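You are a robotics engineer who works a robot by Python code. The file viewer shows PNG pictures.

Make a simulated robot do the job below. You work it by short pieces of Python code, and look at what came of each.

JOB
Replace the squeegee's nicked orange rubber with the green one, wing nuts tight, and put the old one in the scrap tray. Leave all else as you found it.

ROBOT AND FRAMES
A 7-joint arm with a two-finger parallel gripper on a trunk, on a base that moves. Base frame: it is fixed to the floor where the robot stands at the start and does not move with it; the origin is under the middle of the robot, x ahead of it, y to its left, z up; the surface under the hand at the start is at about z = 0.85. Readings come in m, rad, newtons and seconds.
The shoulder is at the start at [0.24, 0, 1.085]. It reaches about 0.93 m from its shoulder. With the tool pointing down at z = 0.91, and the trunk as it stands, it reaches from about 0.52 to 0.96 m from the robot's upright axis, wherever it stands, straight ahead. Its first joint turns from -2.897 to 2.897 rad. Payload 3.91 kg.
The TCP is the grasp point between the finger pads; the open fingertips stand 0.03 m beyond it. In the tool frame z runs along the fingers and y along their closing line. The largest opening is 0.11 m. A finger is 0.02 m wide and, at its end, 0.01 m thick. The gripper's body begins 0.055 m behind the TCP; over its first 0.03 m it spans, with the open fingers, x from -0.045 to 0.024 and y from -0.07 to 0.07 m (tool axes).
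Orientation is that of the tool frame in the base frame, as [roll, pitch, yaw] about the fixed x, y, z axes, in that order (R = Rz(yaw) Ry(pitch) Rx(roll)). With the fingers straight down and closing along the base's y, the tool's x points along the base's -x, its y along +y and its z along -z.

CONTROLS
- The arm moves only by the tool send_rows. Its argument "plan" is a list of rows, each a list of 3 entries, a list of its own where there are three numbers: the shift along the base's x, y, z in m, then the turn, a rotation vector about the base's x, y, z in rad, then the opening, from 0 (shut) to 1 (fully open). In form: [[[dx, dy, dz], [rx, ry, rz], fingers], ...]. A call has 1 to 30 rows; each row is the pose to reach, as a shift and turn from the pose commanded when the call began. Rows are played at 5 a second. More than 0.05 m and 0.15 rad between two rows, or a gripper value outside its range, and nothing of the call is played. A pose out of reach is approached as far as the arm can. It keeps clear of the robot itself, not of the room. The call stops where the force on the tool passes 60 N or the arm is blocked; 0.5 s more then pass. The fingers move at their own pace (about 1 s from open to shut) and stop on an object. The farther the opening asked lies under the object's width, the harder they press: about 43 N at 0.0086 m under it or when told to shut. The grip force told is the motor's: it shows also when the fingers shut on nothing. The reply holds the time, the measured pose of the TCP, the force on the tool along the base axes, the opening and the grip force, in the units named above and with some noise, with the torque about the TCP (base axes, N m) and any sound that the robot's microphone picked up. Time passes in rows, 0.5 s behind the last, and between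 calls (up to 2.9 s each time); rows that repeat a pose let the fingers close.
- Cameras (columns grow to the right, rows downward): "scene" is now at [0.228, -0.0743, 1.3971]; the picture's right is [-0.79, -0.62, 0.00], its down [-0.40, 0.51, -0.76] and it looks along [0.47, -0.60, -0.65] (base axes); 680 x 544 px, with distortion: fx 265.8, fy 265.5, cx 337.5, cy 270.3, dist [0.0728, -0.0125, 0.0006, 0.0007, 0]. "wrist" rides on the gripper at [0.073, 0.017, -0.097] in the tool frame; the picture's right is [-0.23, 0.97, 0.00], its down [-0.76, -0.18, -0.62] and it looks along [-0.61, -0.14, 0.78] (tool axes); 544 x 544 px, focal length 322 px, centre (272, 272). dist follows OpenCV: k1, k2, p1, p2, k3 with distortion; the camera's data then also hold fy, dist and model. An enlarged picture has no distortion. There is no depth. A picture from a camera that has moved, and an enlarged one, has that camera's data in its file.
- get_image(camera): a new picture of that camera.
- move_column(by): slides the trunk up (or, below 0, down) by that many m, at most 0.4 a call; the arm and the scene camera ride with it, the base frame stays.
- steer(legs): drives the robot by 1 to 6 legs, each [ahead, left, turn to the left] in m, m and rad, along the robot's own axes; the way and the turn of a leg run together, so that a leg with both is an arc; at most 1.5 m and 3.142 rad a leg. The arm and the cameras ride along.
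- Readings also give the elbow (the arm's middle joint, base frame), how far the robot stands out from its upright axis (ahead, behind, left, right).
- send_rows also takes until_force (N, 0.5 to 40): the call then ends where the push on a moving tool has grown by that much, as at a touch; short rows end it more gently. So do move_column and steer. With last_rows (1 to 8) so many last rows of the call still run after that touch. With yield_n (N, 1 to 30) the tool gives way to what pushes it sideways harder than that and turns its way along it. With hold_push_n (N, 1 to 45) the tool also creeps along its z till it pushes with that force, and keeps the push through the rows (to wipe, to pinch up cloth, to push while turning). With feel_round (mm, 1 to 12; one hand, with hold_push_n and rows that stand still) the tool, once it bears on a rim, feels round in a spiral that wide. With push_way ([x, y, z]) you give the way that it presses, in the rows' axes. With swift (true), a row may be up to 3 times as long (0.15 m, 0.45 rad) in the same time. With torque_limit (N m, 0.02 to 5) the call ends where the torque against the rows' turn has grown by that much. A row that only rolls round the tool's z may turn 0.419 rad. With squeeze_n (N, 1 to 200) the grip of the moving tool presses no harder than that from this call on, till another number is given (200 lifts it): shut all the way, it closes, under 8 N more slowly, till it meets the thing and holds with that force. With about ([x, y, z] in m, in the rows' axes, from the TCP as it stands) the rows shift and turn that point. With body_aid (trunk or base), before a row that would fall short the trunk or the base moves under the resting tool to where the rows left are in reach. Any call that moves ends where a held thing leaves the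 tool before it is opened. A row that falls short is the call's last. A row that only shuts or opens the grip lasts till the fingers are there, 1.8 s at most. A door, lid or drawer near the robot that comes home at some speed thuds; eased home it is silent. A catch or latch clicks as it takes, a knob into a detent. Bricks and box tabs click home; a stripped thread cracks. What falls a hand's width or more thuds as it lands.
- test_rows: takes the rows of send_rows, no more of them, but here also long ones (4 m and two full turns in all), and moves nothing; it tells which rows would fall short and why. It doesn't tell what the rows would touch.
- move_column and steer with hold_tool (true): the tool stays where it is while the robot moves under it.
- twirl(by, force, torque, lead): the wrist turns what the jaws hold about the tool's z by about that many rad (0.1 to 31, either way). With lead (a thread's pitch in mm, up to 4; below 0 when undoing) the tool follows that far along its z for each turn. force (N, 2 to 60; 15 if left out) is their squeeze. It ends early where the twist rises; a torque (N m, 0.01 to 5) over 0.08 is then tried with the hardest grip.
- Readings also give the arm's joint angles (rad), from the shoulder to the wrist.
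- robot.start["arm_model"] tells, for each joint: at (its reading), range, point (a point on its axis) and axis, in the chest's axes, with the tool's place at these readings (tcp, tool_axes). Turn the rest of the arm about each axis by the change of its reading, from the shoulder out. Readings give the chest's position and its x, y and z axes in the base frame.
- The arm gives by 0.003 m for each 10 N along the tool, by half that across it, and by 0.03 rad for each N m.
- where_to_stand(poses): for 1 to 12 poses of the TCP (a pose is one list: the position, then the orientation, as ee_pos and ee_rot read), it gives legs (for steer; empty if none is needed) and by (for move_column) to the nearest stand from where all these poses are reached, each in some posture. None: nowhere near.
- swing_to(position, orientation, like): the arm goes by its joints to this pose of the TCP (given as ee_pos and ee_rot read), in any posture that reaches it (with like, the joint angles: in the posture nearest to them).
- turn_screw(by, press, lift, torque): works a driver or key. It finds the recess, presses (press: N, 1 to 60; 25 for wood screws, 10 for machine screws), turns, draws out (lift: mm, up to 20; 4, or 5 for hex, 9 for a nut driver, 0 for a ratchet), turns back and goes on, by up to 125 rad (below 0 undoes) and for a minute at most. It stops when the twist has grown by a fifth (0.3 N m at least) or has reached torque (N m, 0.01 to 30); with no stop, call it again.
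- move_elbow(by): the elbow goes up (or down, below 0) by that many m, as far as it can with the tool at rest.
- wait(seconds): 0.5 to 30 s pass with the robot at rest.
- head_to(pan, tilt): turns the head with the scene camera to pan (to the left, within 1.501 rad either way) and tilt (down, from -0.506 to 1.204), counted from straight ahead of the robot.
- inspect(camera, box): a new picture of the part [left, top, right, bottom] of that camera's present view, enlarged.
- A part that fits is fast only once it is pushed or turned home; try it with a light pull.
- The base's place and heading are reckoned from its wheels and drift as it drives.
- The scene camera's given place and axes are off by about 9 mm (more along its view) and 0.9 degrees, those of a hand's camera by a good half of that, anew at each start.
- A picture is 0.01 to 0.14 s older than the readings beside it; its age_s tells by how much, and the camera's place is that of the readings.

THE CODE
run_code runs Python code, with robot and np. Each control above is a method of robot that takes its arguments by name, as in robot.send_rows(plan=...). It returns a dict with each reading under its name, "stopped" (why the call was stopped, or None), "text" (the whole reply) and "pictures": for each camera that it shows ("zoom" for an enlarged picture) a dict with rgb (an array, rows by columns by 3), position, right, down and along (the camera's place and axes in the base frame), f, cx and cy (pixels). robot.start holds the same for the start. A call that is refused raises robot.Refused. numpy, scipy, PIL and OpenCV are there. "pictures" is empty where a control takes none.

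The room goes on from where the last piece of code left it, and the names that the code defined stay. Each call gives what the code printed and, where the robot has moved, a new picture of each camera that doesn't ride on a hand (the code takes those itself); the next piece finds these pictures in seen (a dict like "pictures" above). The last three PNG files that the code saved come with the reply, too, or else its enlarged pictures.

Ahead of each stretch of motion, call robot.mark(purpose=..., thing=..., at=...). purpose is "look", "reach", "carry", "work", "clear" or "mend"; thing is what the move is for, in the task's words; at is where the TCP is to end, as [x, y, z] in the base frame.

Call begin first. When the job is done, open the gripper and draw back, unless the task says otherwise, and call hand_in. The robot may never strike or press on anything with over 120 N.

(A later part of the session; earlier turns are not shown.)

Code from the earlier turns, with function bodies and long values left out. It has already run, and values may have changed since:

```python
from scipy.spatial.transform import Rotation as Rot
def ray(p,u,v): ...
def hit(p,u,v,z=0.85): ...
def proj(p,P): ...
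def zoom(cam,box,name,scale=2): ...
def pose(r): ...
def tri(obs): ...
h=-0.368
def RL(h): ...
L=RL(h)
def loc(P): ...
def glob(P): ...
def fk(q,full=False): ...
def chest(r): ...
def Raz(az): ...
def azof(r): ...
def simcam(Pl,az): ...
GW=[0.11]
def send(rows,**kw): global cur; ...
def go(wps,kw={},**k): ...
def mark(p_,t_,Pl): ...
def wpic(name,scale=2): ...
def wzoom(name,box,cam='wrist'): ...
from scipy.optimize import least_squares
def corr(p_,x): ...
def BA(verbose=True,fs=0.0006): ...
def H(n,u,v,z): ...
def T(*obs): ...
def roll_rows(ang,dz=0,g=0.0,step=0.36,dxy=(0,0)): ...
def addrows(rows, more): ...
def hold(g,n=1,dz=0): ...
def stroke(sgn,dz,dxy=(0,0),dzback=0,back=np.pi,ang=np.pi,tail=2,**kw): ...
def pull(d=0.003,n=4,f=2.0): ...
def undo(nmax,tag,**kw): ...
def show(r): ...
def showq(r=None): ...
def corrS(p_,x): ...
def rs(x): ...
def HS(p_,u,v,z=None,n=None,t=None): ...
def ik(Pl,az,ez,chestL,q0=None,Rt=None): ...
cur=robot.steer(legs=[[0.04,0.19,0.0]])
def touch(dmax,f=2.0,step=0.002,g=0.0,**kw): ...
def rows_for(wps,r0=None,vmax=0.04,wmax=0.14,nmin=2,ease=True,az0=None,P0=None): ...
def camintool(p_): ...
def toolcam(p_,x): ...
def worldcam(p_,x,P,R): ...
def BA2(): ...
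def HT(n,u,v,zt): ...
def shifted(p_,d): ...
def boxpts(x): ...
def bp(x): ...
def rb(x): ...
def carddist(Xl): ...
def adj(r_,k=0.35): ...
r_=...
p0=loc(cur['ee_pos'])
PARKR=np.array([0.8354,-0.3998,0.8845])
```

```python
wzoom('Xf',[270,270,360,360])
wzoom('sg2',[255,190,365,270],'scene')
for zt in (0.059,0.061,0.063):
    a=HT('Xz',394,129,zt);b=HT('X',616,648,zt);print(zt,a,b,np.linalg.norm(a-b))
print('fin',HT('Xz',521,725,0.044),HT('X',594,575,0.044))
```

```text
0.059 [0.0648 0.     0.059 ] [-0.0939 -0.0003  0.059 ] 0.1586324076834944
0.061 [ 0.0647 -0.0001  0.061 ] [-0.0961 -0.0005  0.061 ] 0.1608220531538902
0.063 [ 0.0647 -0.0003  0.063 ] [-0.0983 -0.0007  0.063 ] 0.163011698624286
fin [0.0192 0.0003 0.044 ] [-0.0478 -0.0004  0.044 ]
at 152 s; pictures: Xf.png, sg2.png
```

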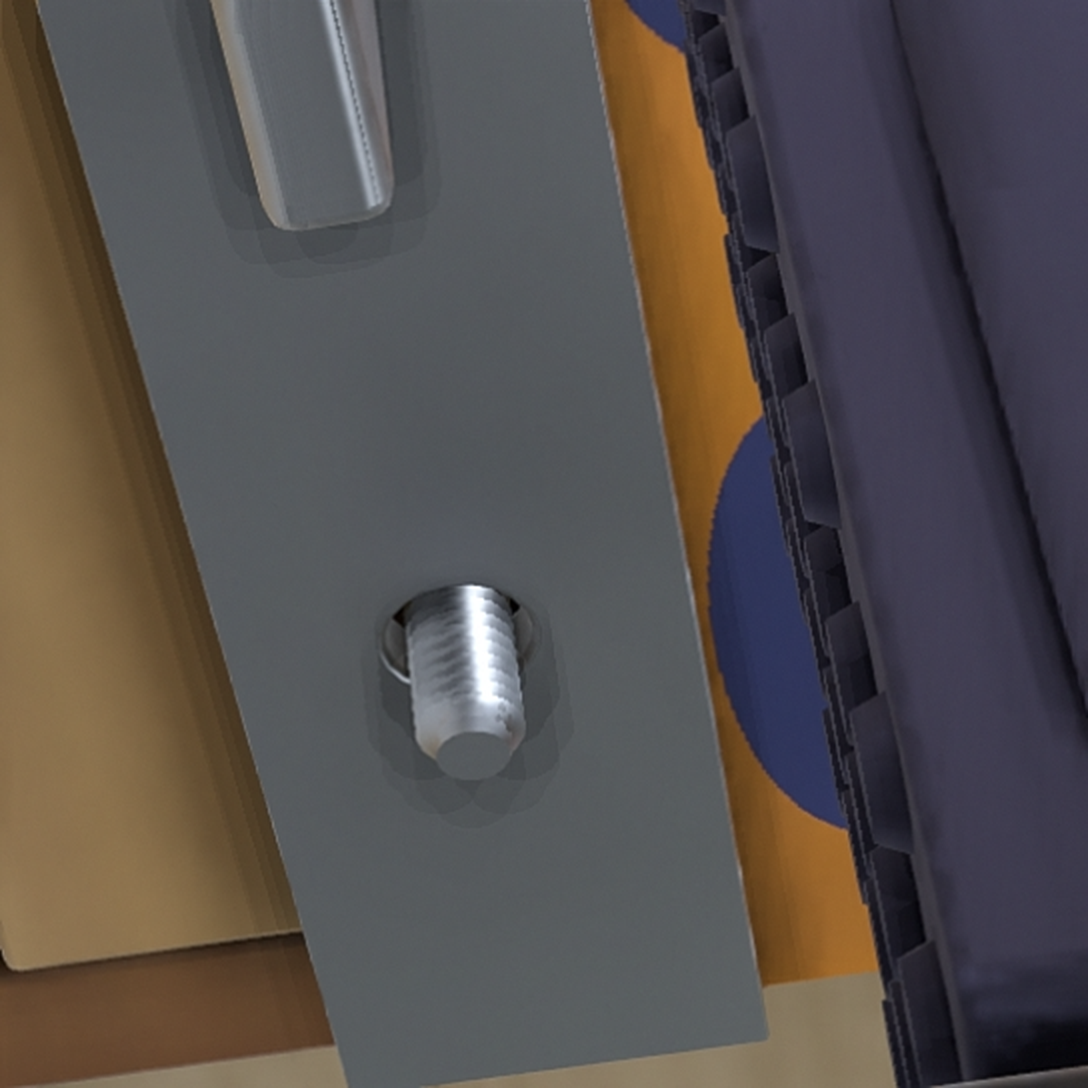

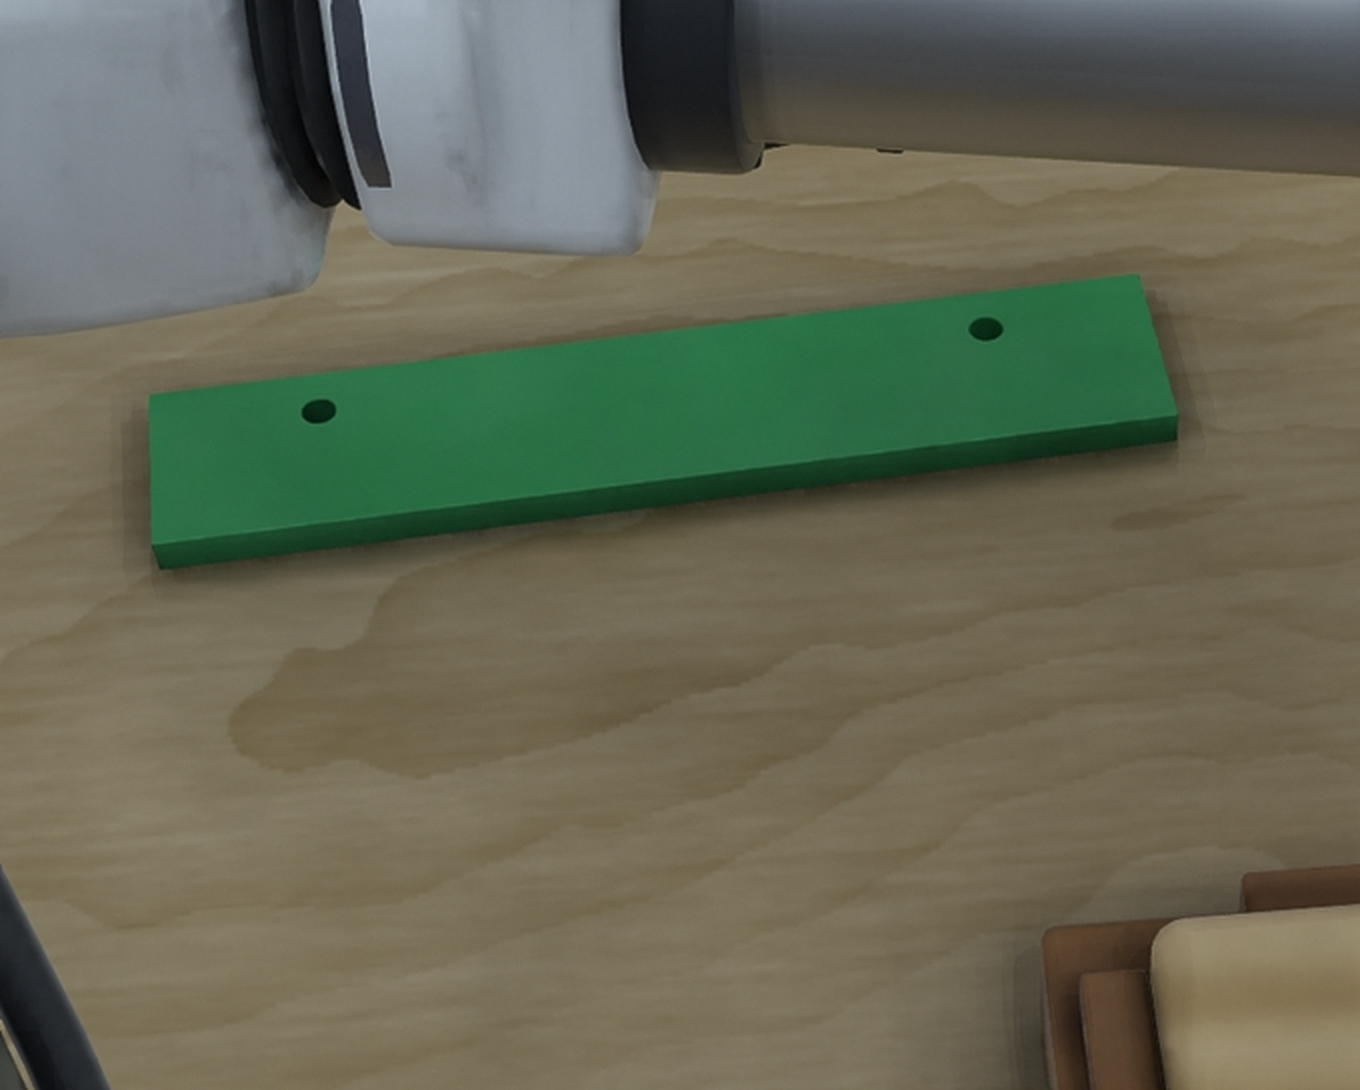

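```python
def shift(dl,n=None,g=None,da=0.0,tail=0,vmax=0.012,**kw):
    g=GW[0]/0.11 if g is None else g
    dl=np.array(dl,float);n=n or max(1,int(np.ceil(np.linalg.norm(dl)/vmax)))
    x=np.arange(1,n+1)/n
    if n>2:x=0.55*x+0.45*(3*x**2-2*x**3)
    rows=[[[float(v) for v in glob(dl*xi)],[0.,0.,float(np.radians(da)*xi)],float(g)] for xi in x]
    return rows+[rows[-1]]*tail
rows=shift([0,0,-0.0265]);rows=addrows(rows,hold(rows[-1][2]));rows=addrows(rows,hold(0.0,3))
send(rows);print(loc(cur['mean force']))
wpic('Y');wzoom('Yz',[180,0,300,120])
mark('carry','clamping strip',(0.89,-0.376,0.884))
send(shift([0,0,0.022],n=4,tail=0),until_force=12)
wpic('Z')
```

```text
t 154.1 loc [ 0.6801 -0.3903  0.9355] az 270.1 tilt [-0.001 -0.001] F [-0.7 -0.4  0.4] T [-0.01 -0.04 -0.02] w 0.0049 ff 43.1 stop 
[-0.1573  0.0465  0.06  ]
t 155.5 loc [ 0.6804 -0.3901  0.9573] az 270.1 tilt [-0.001 -0.003] F [-0.1  0.2 -0.6] T [-0.06  0.02  0.  ] w 0.0049 ff 42.7 stop
at 156 s; pictures: scene, Y.png, Yz.png, Z.png
```

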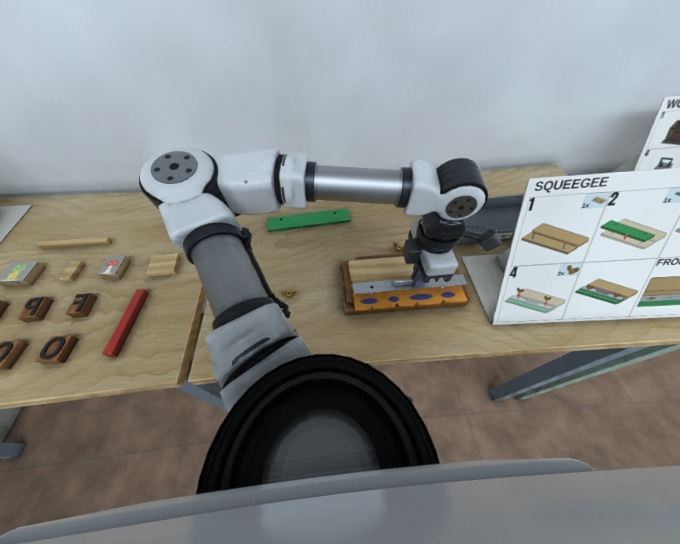

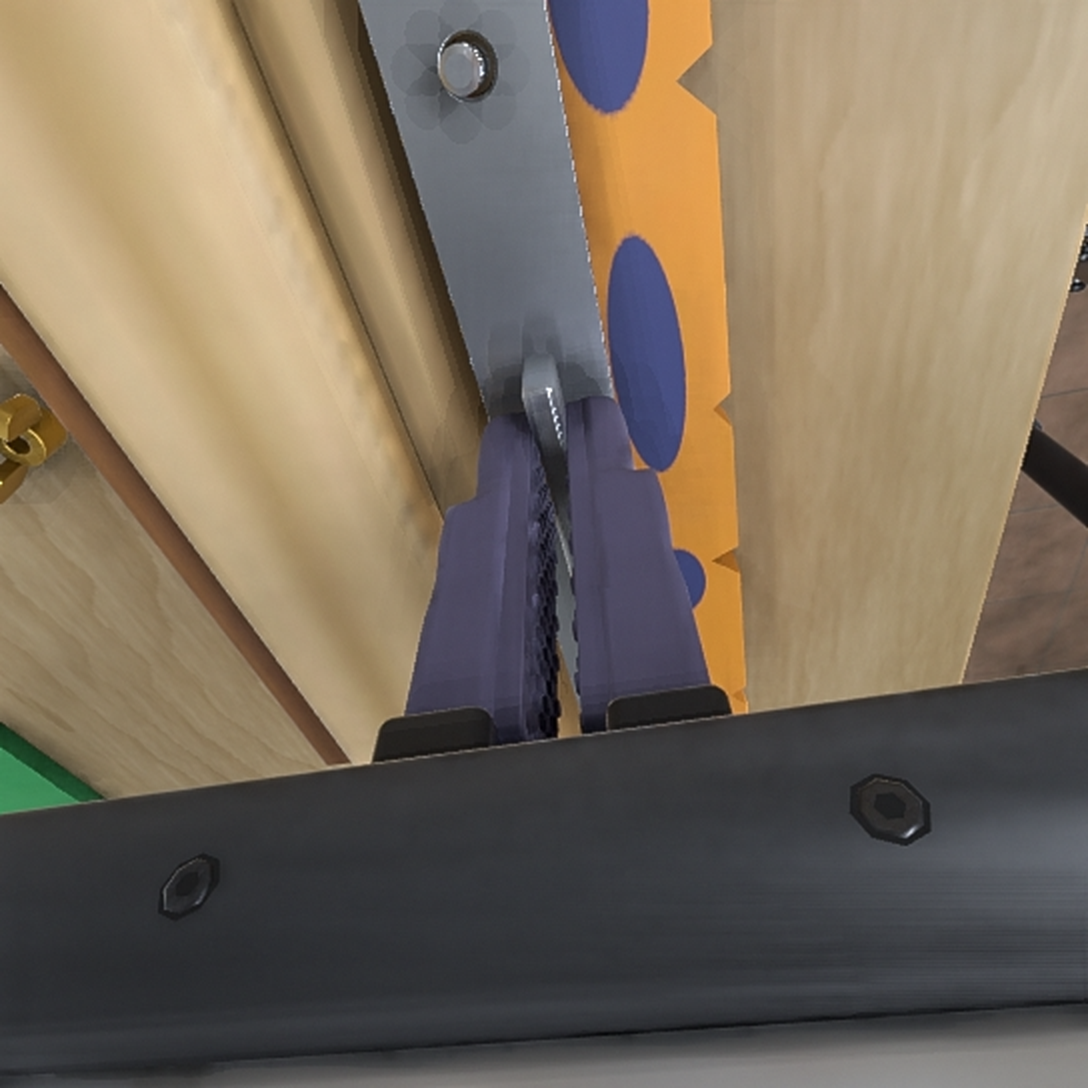

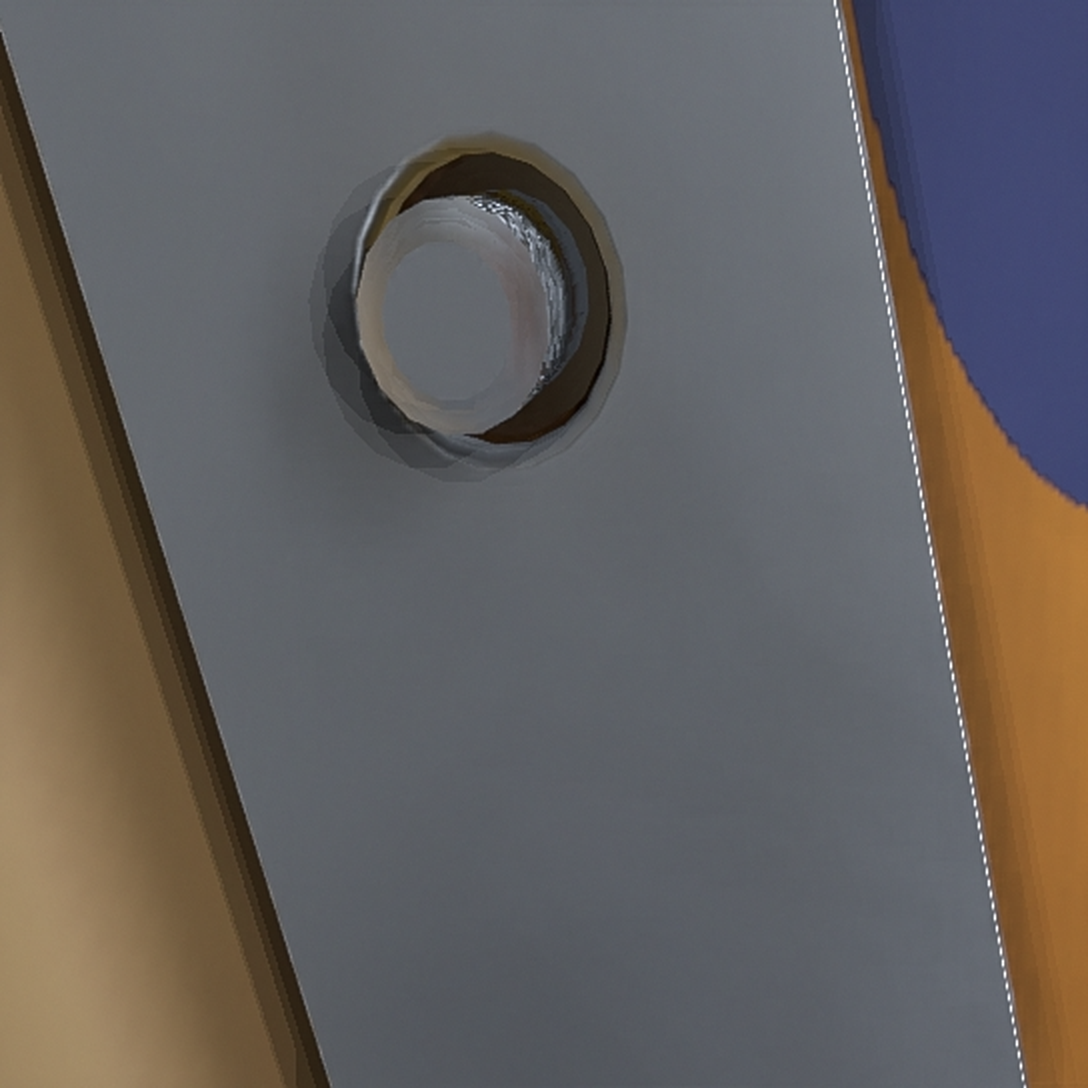

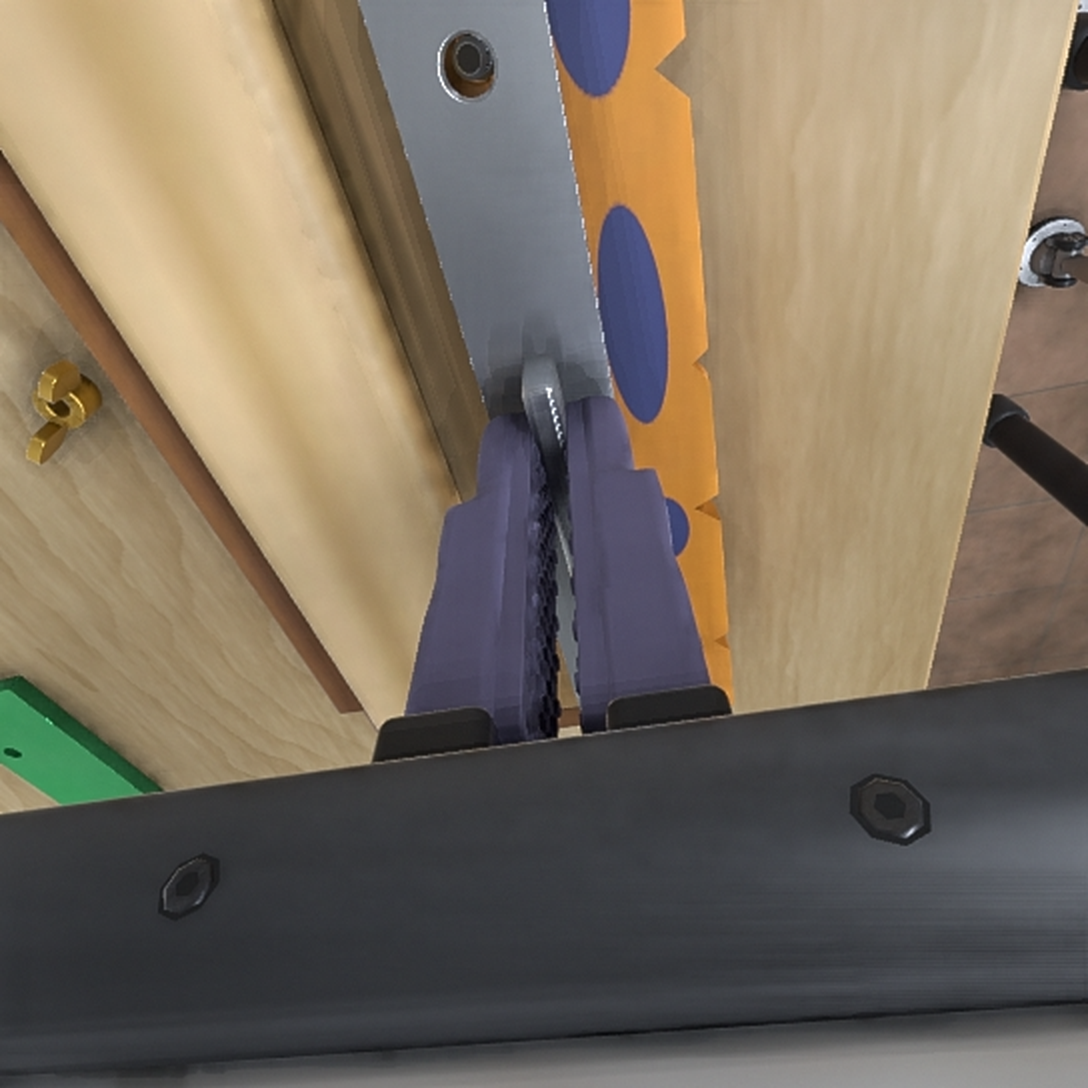

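```python
wzoom('Zz',[180,0,300,120])
go([((0.72,-0.385,0.968),270,0),((0.85,-0.376,0.955),270,0),((0.888,-0.376,0.918),270,0),((0.89,-0.376,0.893),270,0)],vmax=0.03)
touch(0.012,f=2.5)
wpic('a');wzoom('az',[180,0,300,120])
```

```text
t 157.8 loc [ 0.8904 -0.377   0.8938] az 270.1 tilt [-0.001 -0.003] F [ 0.2 -0.2 -1.1] T [-0.01  0.03  0.  ] w 0.0049 ff 43.0 stop 
t 159.4 loc [ 0.8903 -0.3771  0.8867] az 270.1 tilt [-0.001 -0.003] F [ 0.5 -0.   0.5] T [-0.08  0.    0.06] w 0.0049 ff 42.7 stop stopped in row 5: the force on the tool changed by as much as was aske
at 159 s; pictures: scene, Zz.png, a.png, az.png
```

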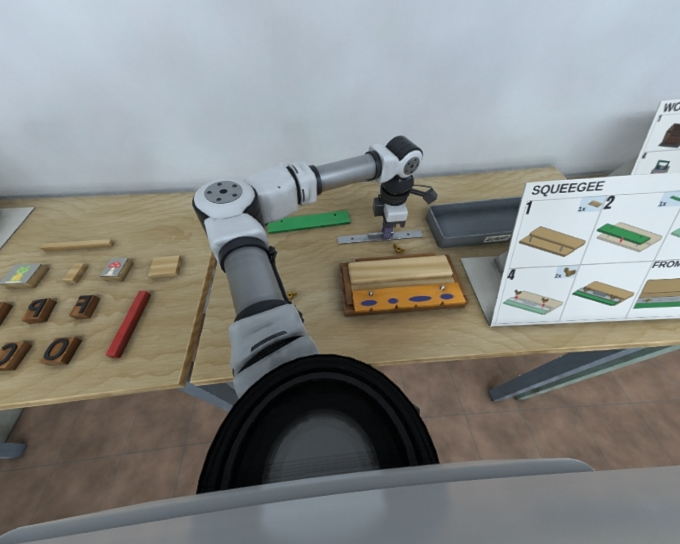

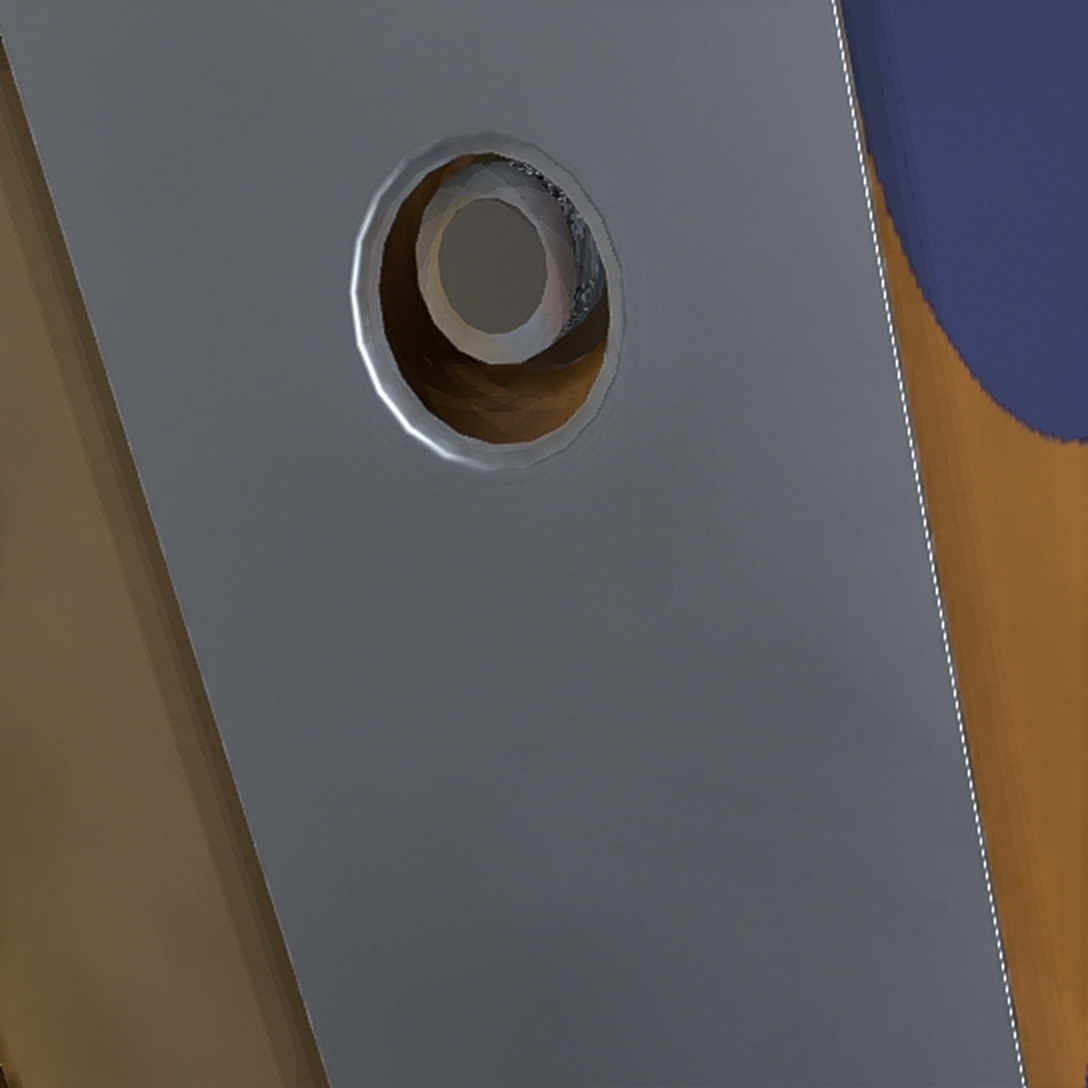

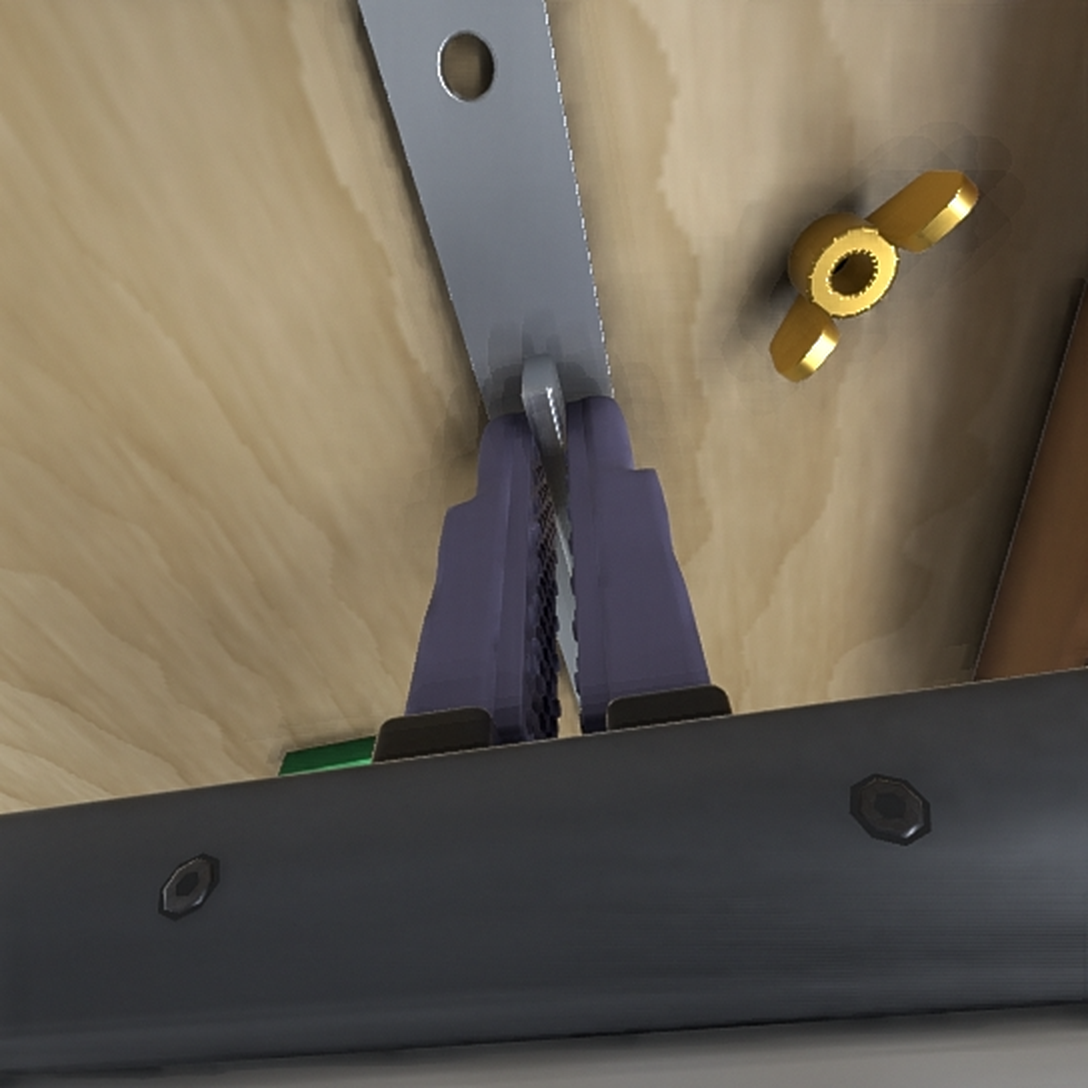

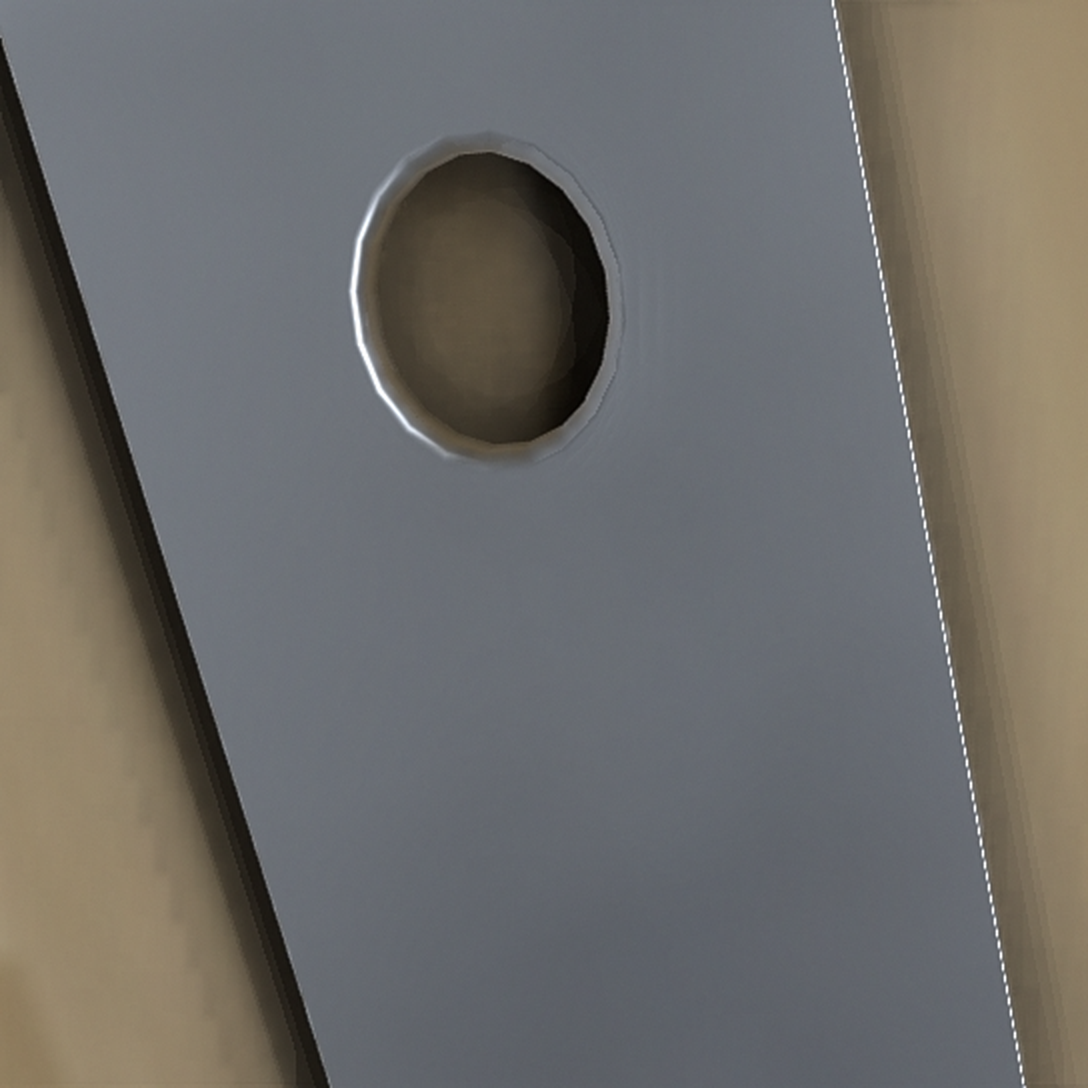

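```python
PARKS=np.array([0.8902,-0.3767,0.887])
showq();ch=loc(cur['chest position']);print(ch)
Rch=Rot.from_euler('z',cur['robot x, y, heading'][2]-h).as_matrix()
def ik(Pl,az,ez,q0=None):
    Rt=L.T@Raz(az)
    q0=np.array([-0.3,1.75,1.6,1.6,1.4,1.5,0.2]) if q0 is None else np.array(q0)
    def f(q):
        P,R,pts=fk(q,True)
        return np.r_[(Rch@P+ch-Pl)*10,Rot.from_matrix(Rch@R@Rt.T).as_rotvec(),(pts[3][2]+ch[2]-ez)*1]
    so=least_squares(f,q0);P,R,pts=fk(so.x,True)
    return so.x,(Rch@pts.T).T+ch,np.abs(so.fun[:6]).max()
def armgap(pts):
    s_=np.linspace(0,1,30)[:,None]
    fa=pts[4]+(pts[5]-pts[4])*(s_*1.4-0.4)
    return carddist(fa).min()
q,pts,e=ik(loc(cur['ee_pos']),270,cur['elbow'][2],cur['joint angles']);print(q,pts.round(3))
for Pl in ((0.895,-0.652,0.884),(0.905,-0.652,0.884),(0.905,-0.62,0.884),(0.905,-0.60,0.884),(0.905,-0.62,0.96),(0.905,-0.60,0.96)):
    for ez in (1.12,1.16,1.22):
        q,pts,e=ik(np.array(Pl),270,ez);print(Pl,ez,'gap %.3f'%armgap(pts),q.round(2),'%.3f'%e)
wzoom('ss3',[335,230,480,325],'scene')
```

```text
q [-0.464, 1.569, 1.642, 1.642, 1.576, 1.499, 0.389] elbow [ 0.724 -0.056  1.118] trunk [-0.636, 0.046] [2.618, -3.316]
[ 0.2842 -0.1875  1.1217]
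[-0.4724  1.567   1.643   1.6473  1.58    1.4992  0.3883] [[ 0.384 -0.188  1.222]
 [ 0.384 -0.188  1.122]
 [ 0.481 -0.14   1.121]
 [ 0.722 -0.058  1.118]
 [ 0.798 -0.151  1.109]
 [ 0.89  -0.377  1.092]
 [ 0.89  -0.377  1.022]]
(0.895, -0.652, 0.884) 1.12 gap 0.088 [0.33 1.58 1.72 0.8  1.46 1.47 0.44] 0.000
(0.895, -0.652, 0.884) 1.16 gap 0.081 [0.38 1.73 2.09 0.8  1.09 1.33 0.48] 0.000
(0.895, -0.652, 0.884) 1.22 gap 0.056 [ 0.73  1.93  3.14  0.8  -0.    1.12  0.83] 0.002
(0.905, -0.652, 0.884) 1.12 gap 0.089 [0.36 1.58 1.73 0.73 1.44 1.47 0.48] 0.000
(0.905, -0.652, 0.884) 1.16 gap 0.081 [0.42 1.73 2.17 0.73 1.   1.32 0.54] 0.000
(0.905, -0.652, 0.884) 1.22 gap 0.055 [ 0.72  1.89  3.14  0.74 -0.    1.15  0.84] 0.005
(0.905, -0.62, 0.884) 1.12 gap 0.112 [0.23 1.58 1.7  0.91 1.49 1.48 0.42] 0.000
(0.905, -0.62, 0.884) 1.16 gap 0.107 [0.27 1.72 2.   0.91 1.19 1.34 0.46] 0.000
(0.905, -0.62, 0.884) 1.22 gap 0.088 [0.48 1.93 2.67 0.91 0.5  1.11 0.67] 0.000
(0.905, -0.6, 0.884) 1.12 gap 0.123 [0.16 1.58 1.68 1.01 1.5  1.48 0.4 ] 0.000
(0.905, -0.6, 0.884) 1.16 gap 0.119 [0.2  1.71 1.94 1.01 1.24 1.34 0.43] 0.000
(0.905, -0.6, 0.884) 1.22 gap 0.106 [0.35 1.92 2.46 1.01 0.72 1.13 0.58] 0.000
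(0.905, -0.62, 0.96) 1.12 gap 0.115 [0.24 1.55 1.38 0.91 1.71 1.71 0.43] 0.000
(0.905, -0.62, 0.96) 1.16 gap 0.121 [0.23 1.69 1.66 0.91 1.42 1.57 0.43] 0.000
(0.905, -0.62, 0.96) 1.22 gap 0.125 [0.31 1.9  2.15 0.91 0.94 1.36 0.51] 0.000
(0.905, -0.6, 0.96) 1.12 gap 0.126 [0.17 1.55 1.39 1.   1.68 1.71 0.4 ] 0.000
(0.905, -0.6, 0.96) 1.16 gap 0.131 [0.16 1.68 1.64 1.   1.44 1.57 0.4 ] 0.000
(0.905, -0.6, 0.96) 1.22 gap 0.134 [0.22 1.89 2.06 1.   1.03 1.37 0.48] 0.000
at 159 s; pictures: ss3.png
```

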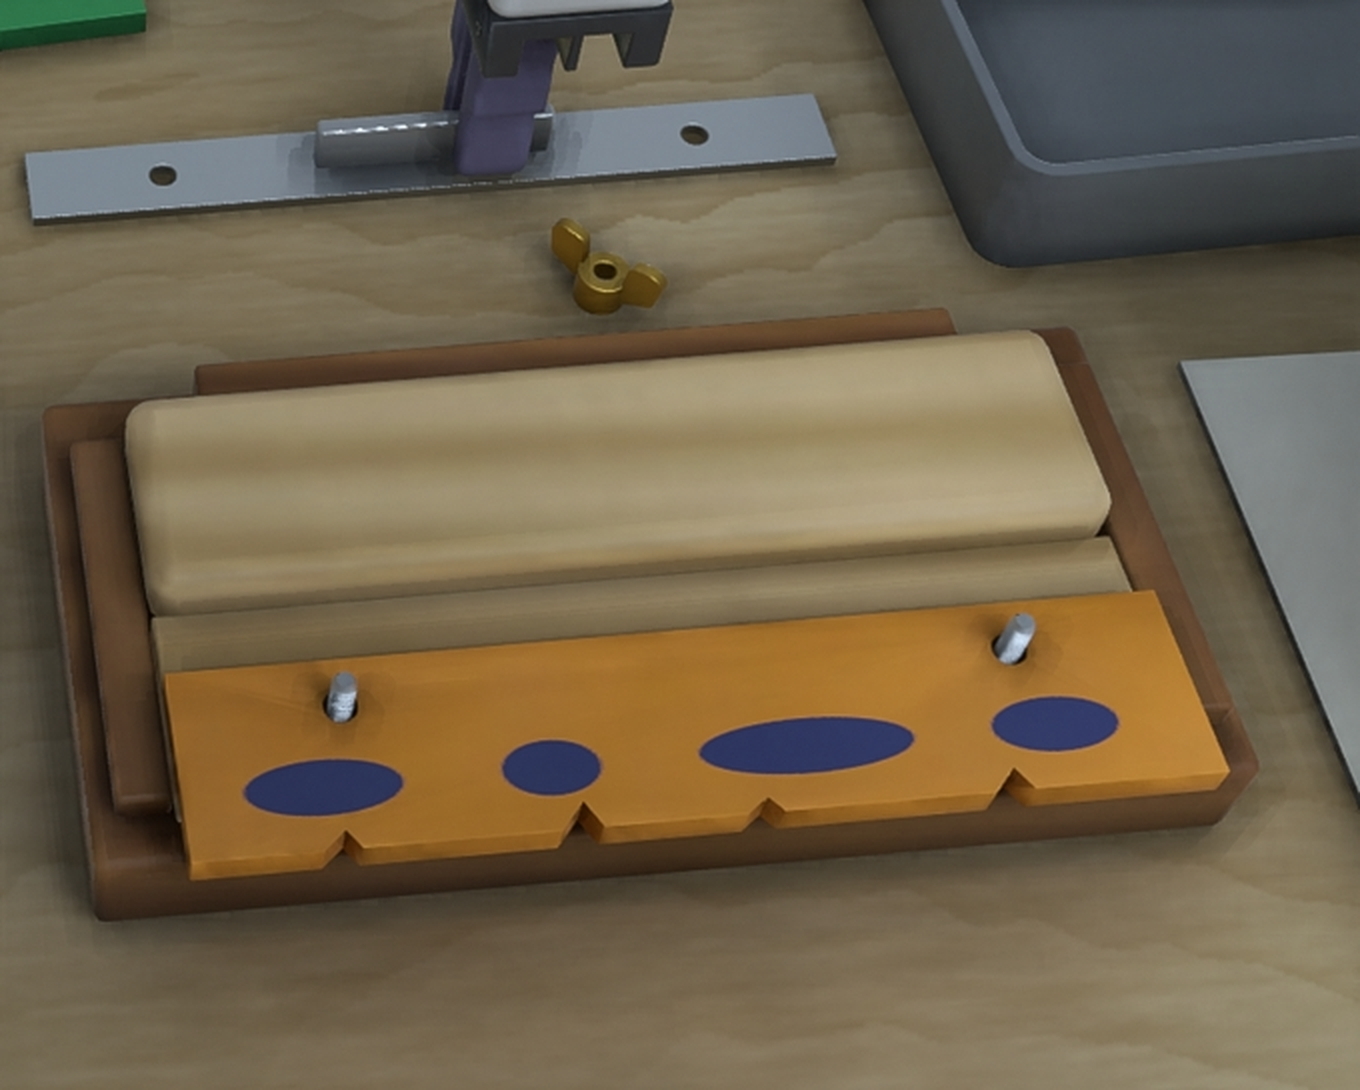

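```python
mark('clear','clamping strip',(PARKS[0],PARKS[1],0.915))
send(hold(0.024/0.11))
mark('reach','old orange rubber',(0.6682,-0.324,0.9205))
go([((PARKS[0],PARKS[1],0.915),270,0.026),((0.84,-0.365,0.955),270,0.05),((0.70,-0.33,0.965),270,0.060),((0.6682,-0.324,0.948),270,0.060)],vmax=0.035)
wpic('b');wzoom('bz',[190,150,400,360])
```

```text
t 160.2 loc [ 0.8899 -0.3775  0.888 ] az 270.1 tilt [ 0.002 -0.003] F [-0.1  0.3 -1. ] T [-0.01 -0.03  0.01] w 0.0238 ff 0.1 stop 
t 162.4 loc [ 0.6692 -0.3235  0.9474] az 269.9 tilt [ 0.004 -0.002] F [-0.4 -0.3  0. ] T [ 0.01 -0.02 -0.01] w 0.0601 ff 0.0 stop
at 162 s; pictures: scene, b.png, bz.png
```

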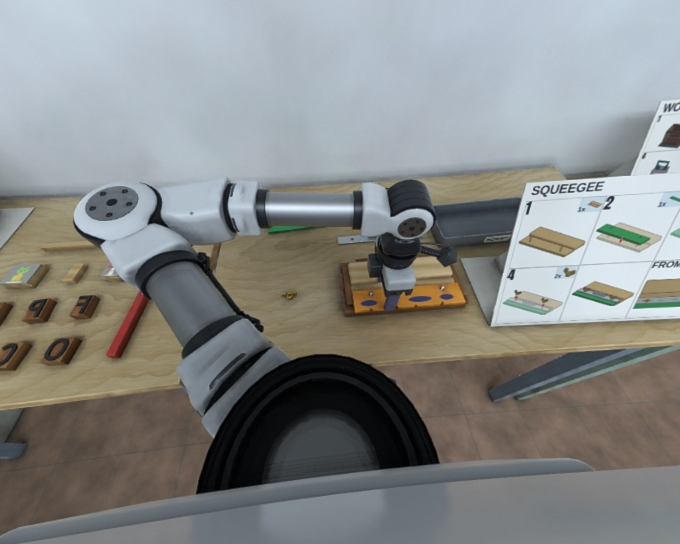

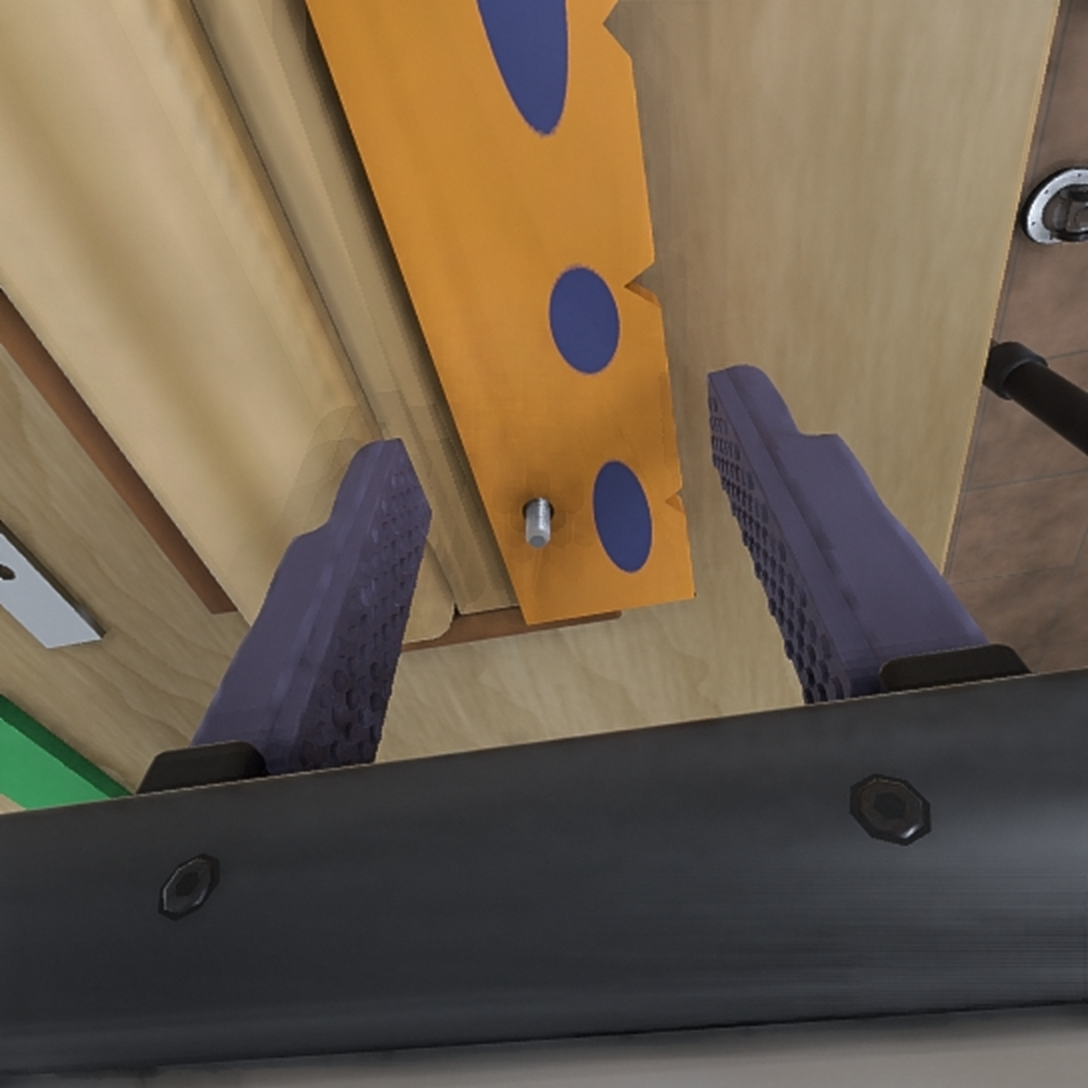

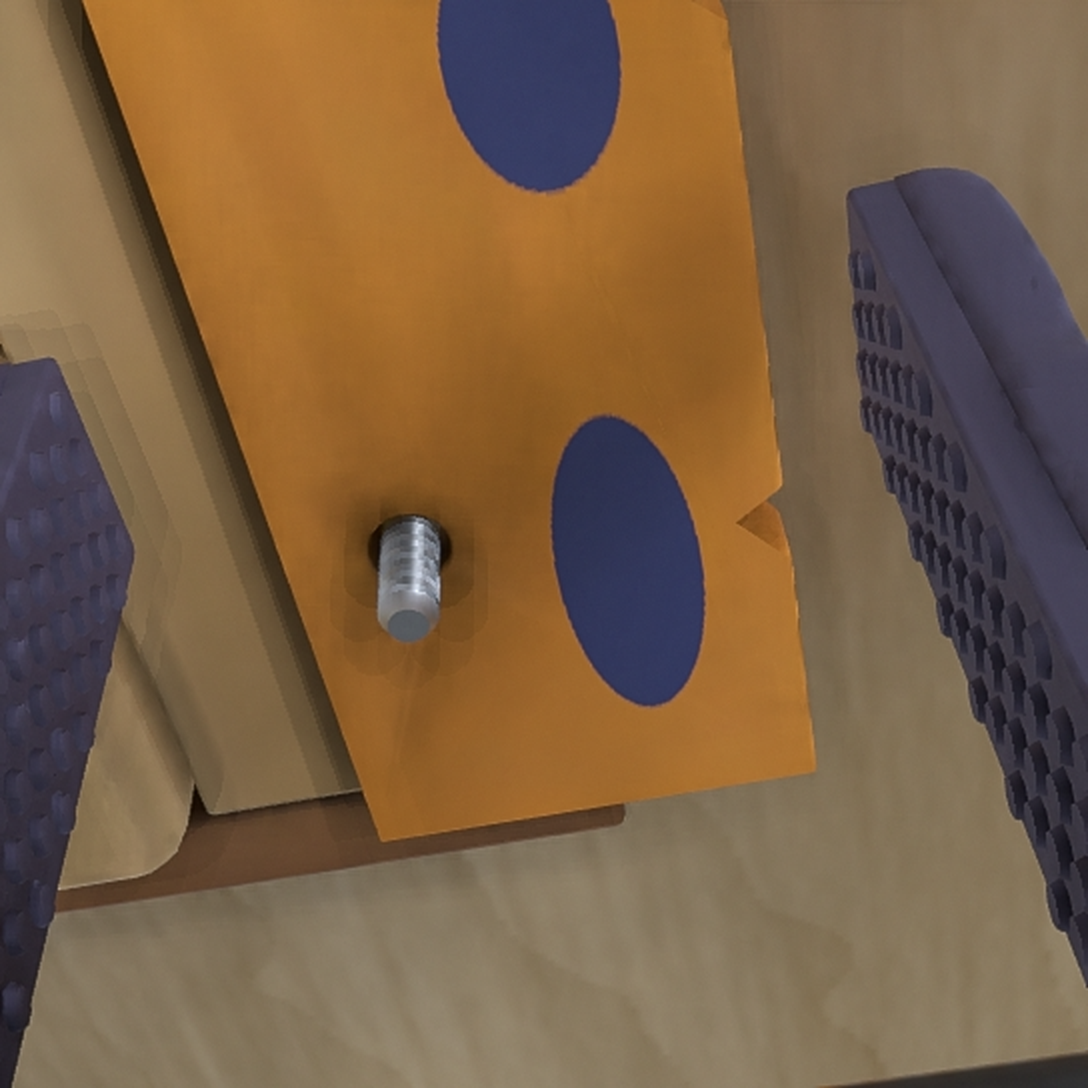

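```python
for zt in (0.048,0.0495,0.051):
    print(zt,'BL',HT('bz',383,841,zt),'FL',HT('bz',815,772,zt),'back',HT('b',306,0,zt),'front',HT('b',632,58,zt),'hole',HT('bz',411,547,zt))
print('step',HT('bz',208,813,0.059),'stud',HT('bz',407,625,0.0385),'notch',HT('b',624,287,0.0495))
```

```text
0.048 BL [-0.066  -0.0231  0.048 ] FL [-0.0662  0.0256  0.048 ] back [ 0.0783 -0.0241  0.048 ] front [0.0594 0.0254 0.048 ] hole [-0.0269 -0.0107  0.048 ]
0.0495 BL [-0.0675 -0.0235  0.0495] FL [-0.0677  0.0257  0.0495] back [ 0.0784 -0.0245  0.0495] front [0.0593 0.0255 0.0495] hole [-0.0279 -0.011   0.0495]
0.051 BL [-0.069  -0.0239  0.051 ] FL [-0.0691  0.0259  0.051 ] back [ 0.0785 -0.0249  0.051 ] front [0.0593 0.0257 0.051 ] hole [-0.029  -0.0112  0.051 ]
step [-0.0675 -0.0455  0.059 ] stud [-0.0291 -0.0115  0.0385] notch [0.0227 0.0187 0.0495]
at 162 s; pictures: none, as the robot has not moved
```

```python
r_=send(shift([-0.0007,0,-0.0272],n=6),until_force=6)
assert not r_['stopped']
send(hold(0.0,3));print(loc(cur['mean force']));wpic('c')
mark('carry','old orange rubber',(0.897,-0.603,0.885))
send(shift([0,0,0.032],n=6,tail=2),until_force=12);print(loc(cur['mean force']) if 'mean force' in cur else '')
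wpic('d');wzoom('sd',[335,230,480,325],'scene')
```

```text
t 164.1 loc [ 0.6685 -0.3212  0.9212] az 269.9 tilt [ 0.    -0.001] F [-0.1  0.3  0.3] T [-0.01 -0.05 -0.04] w 0.0601 ff 0.1 stop 
t 165.2 loc [ 0.6684 -0.321   0.9214] az 269.9 tilt [ 0.002 -0.001] F [-0.5  0.1  0.2] T [ 0.    0.   -0.01] w 0.049 ff 42.2 stop 
[ 0.3116 -0.0299  0.2   ]
t 167.2 loc [ 0.6677 -0.3228  0.953 ] az 269.9 tilt [0.    0.001] F [-1.5  0.1 -1.1] T [ 0.07 -0.03  0.01] w 0.049 ff 42.8 stop 
[ 0.1786  0.176  -1.14  ]
at 167 s; pictures: scene, c.png, d.png, sd.png
```

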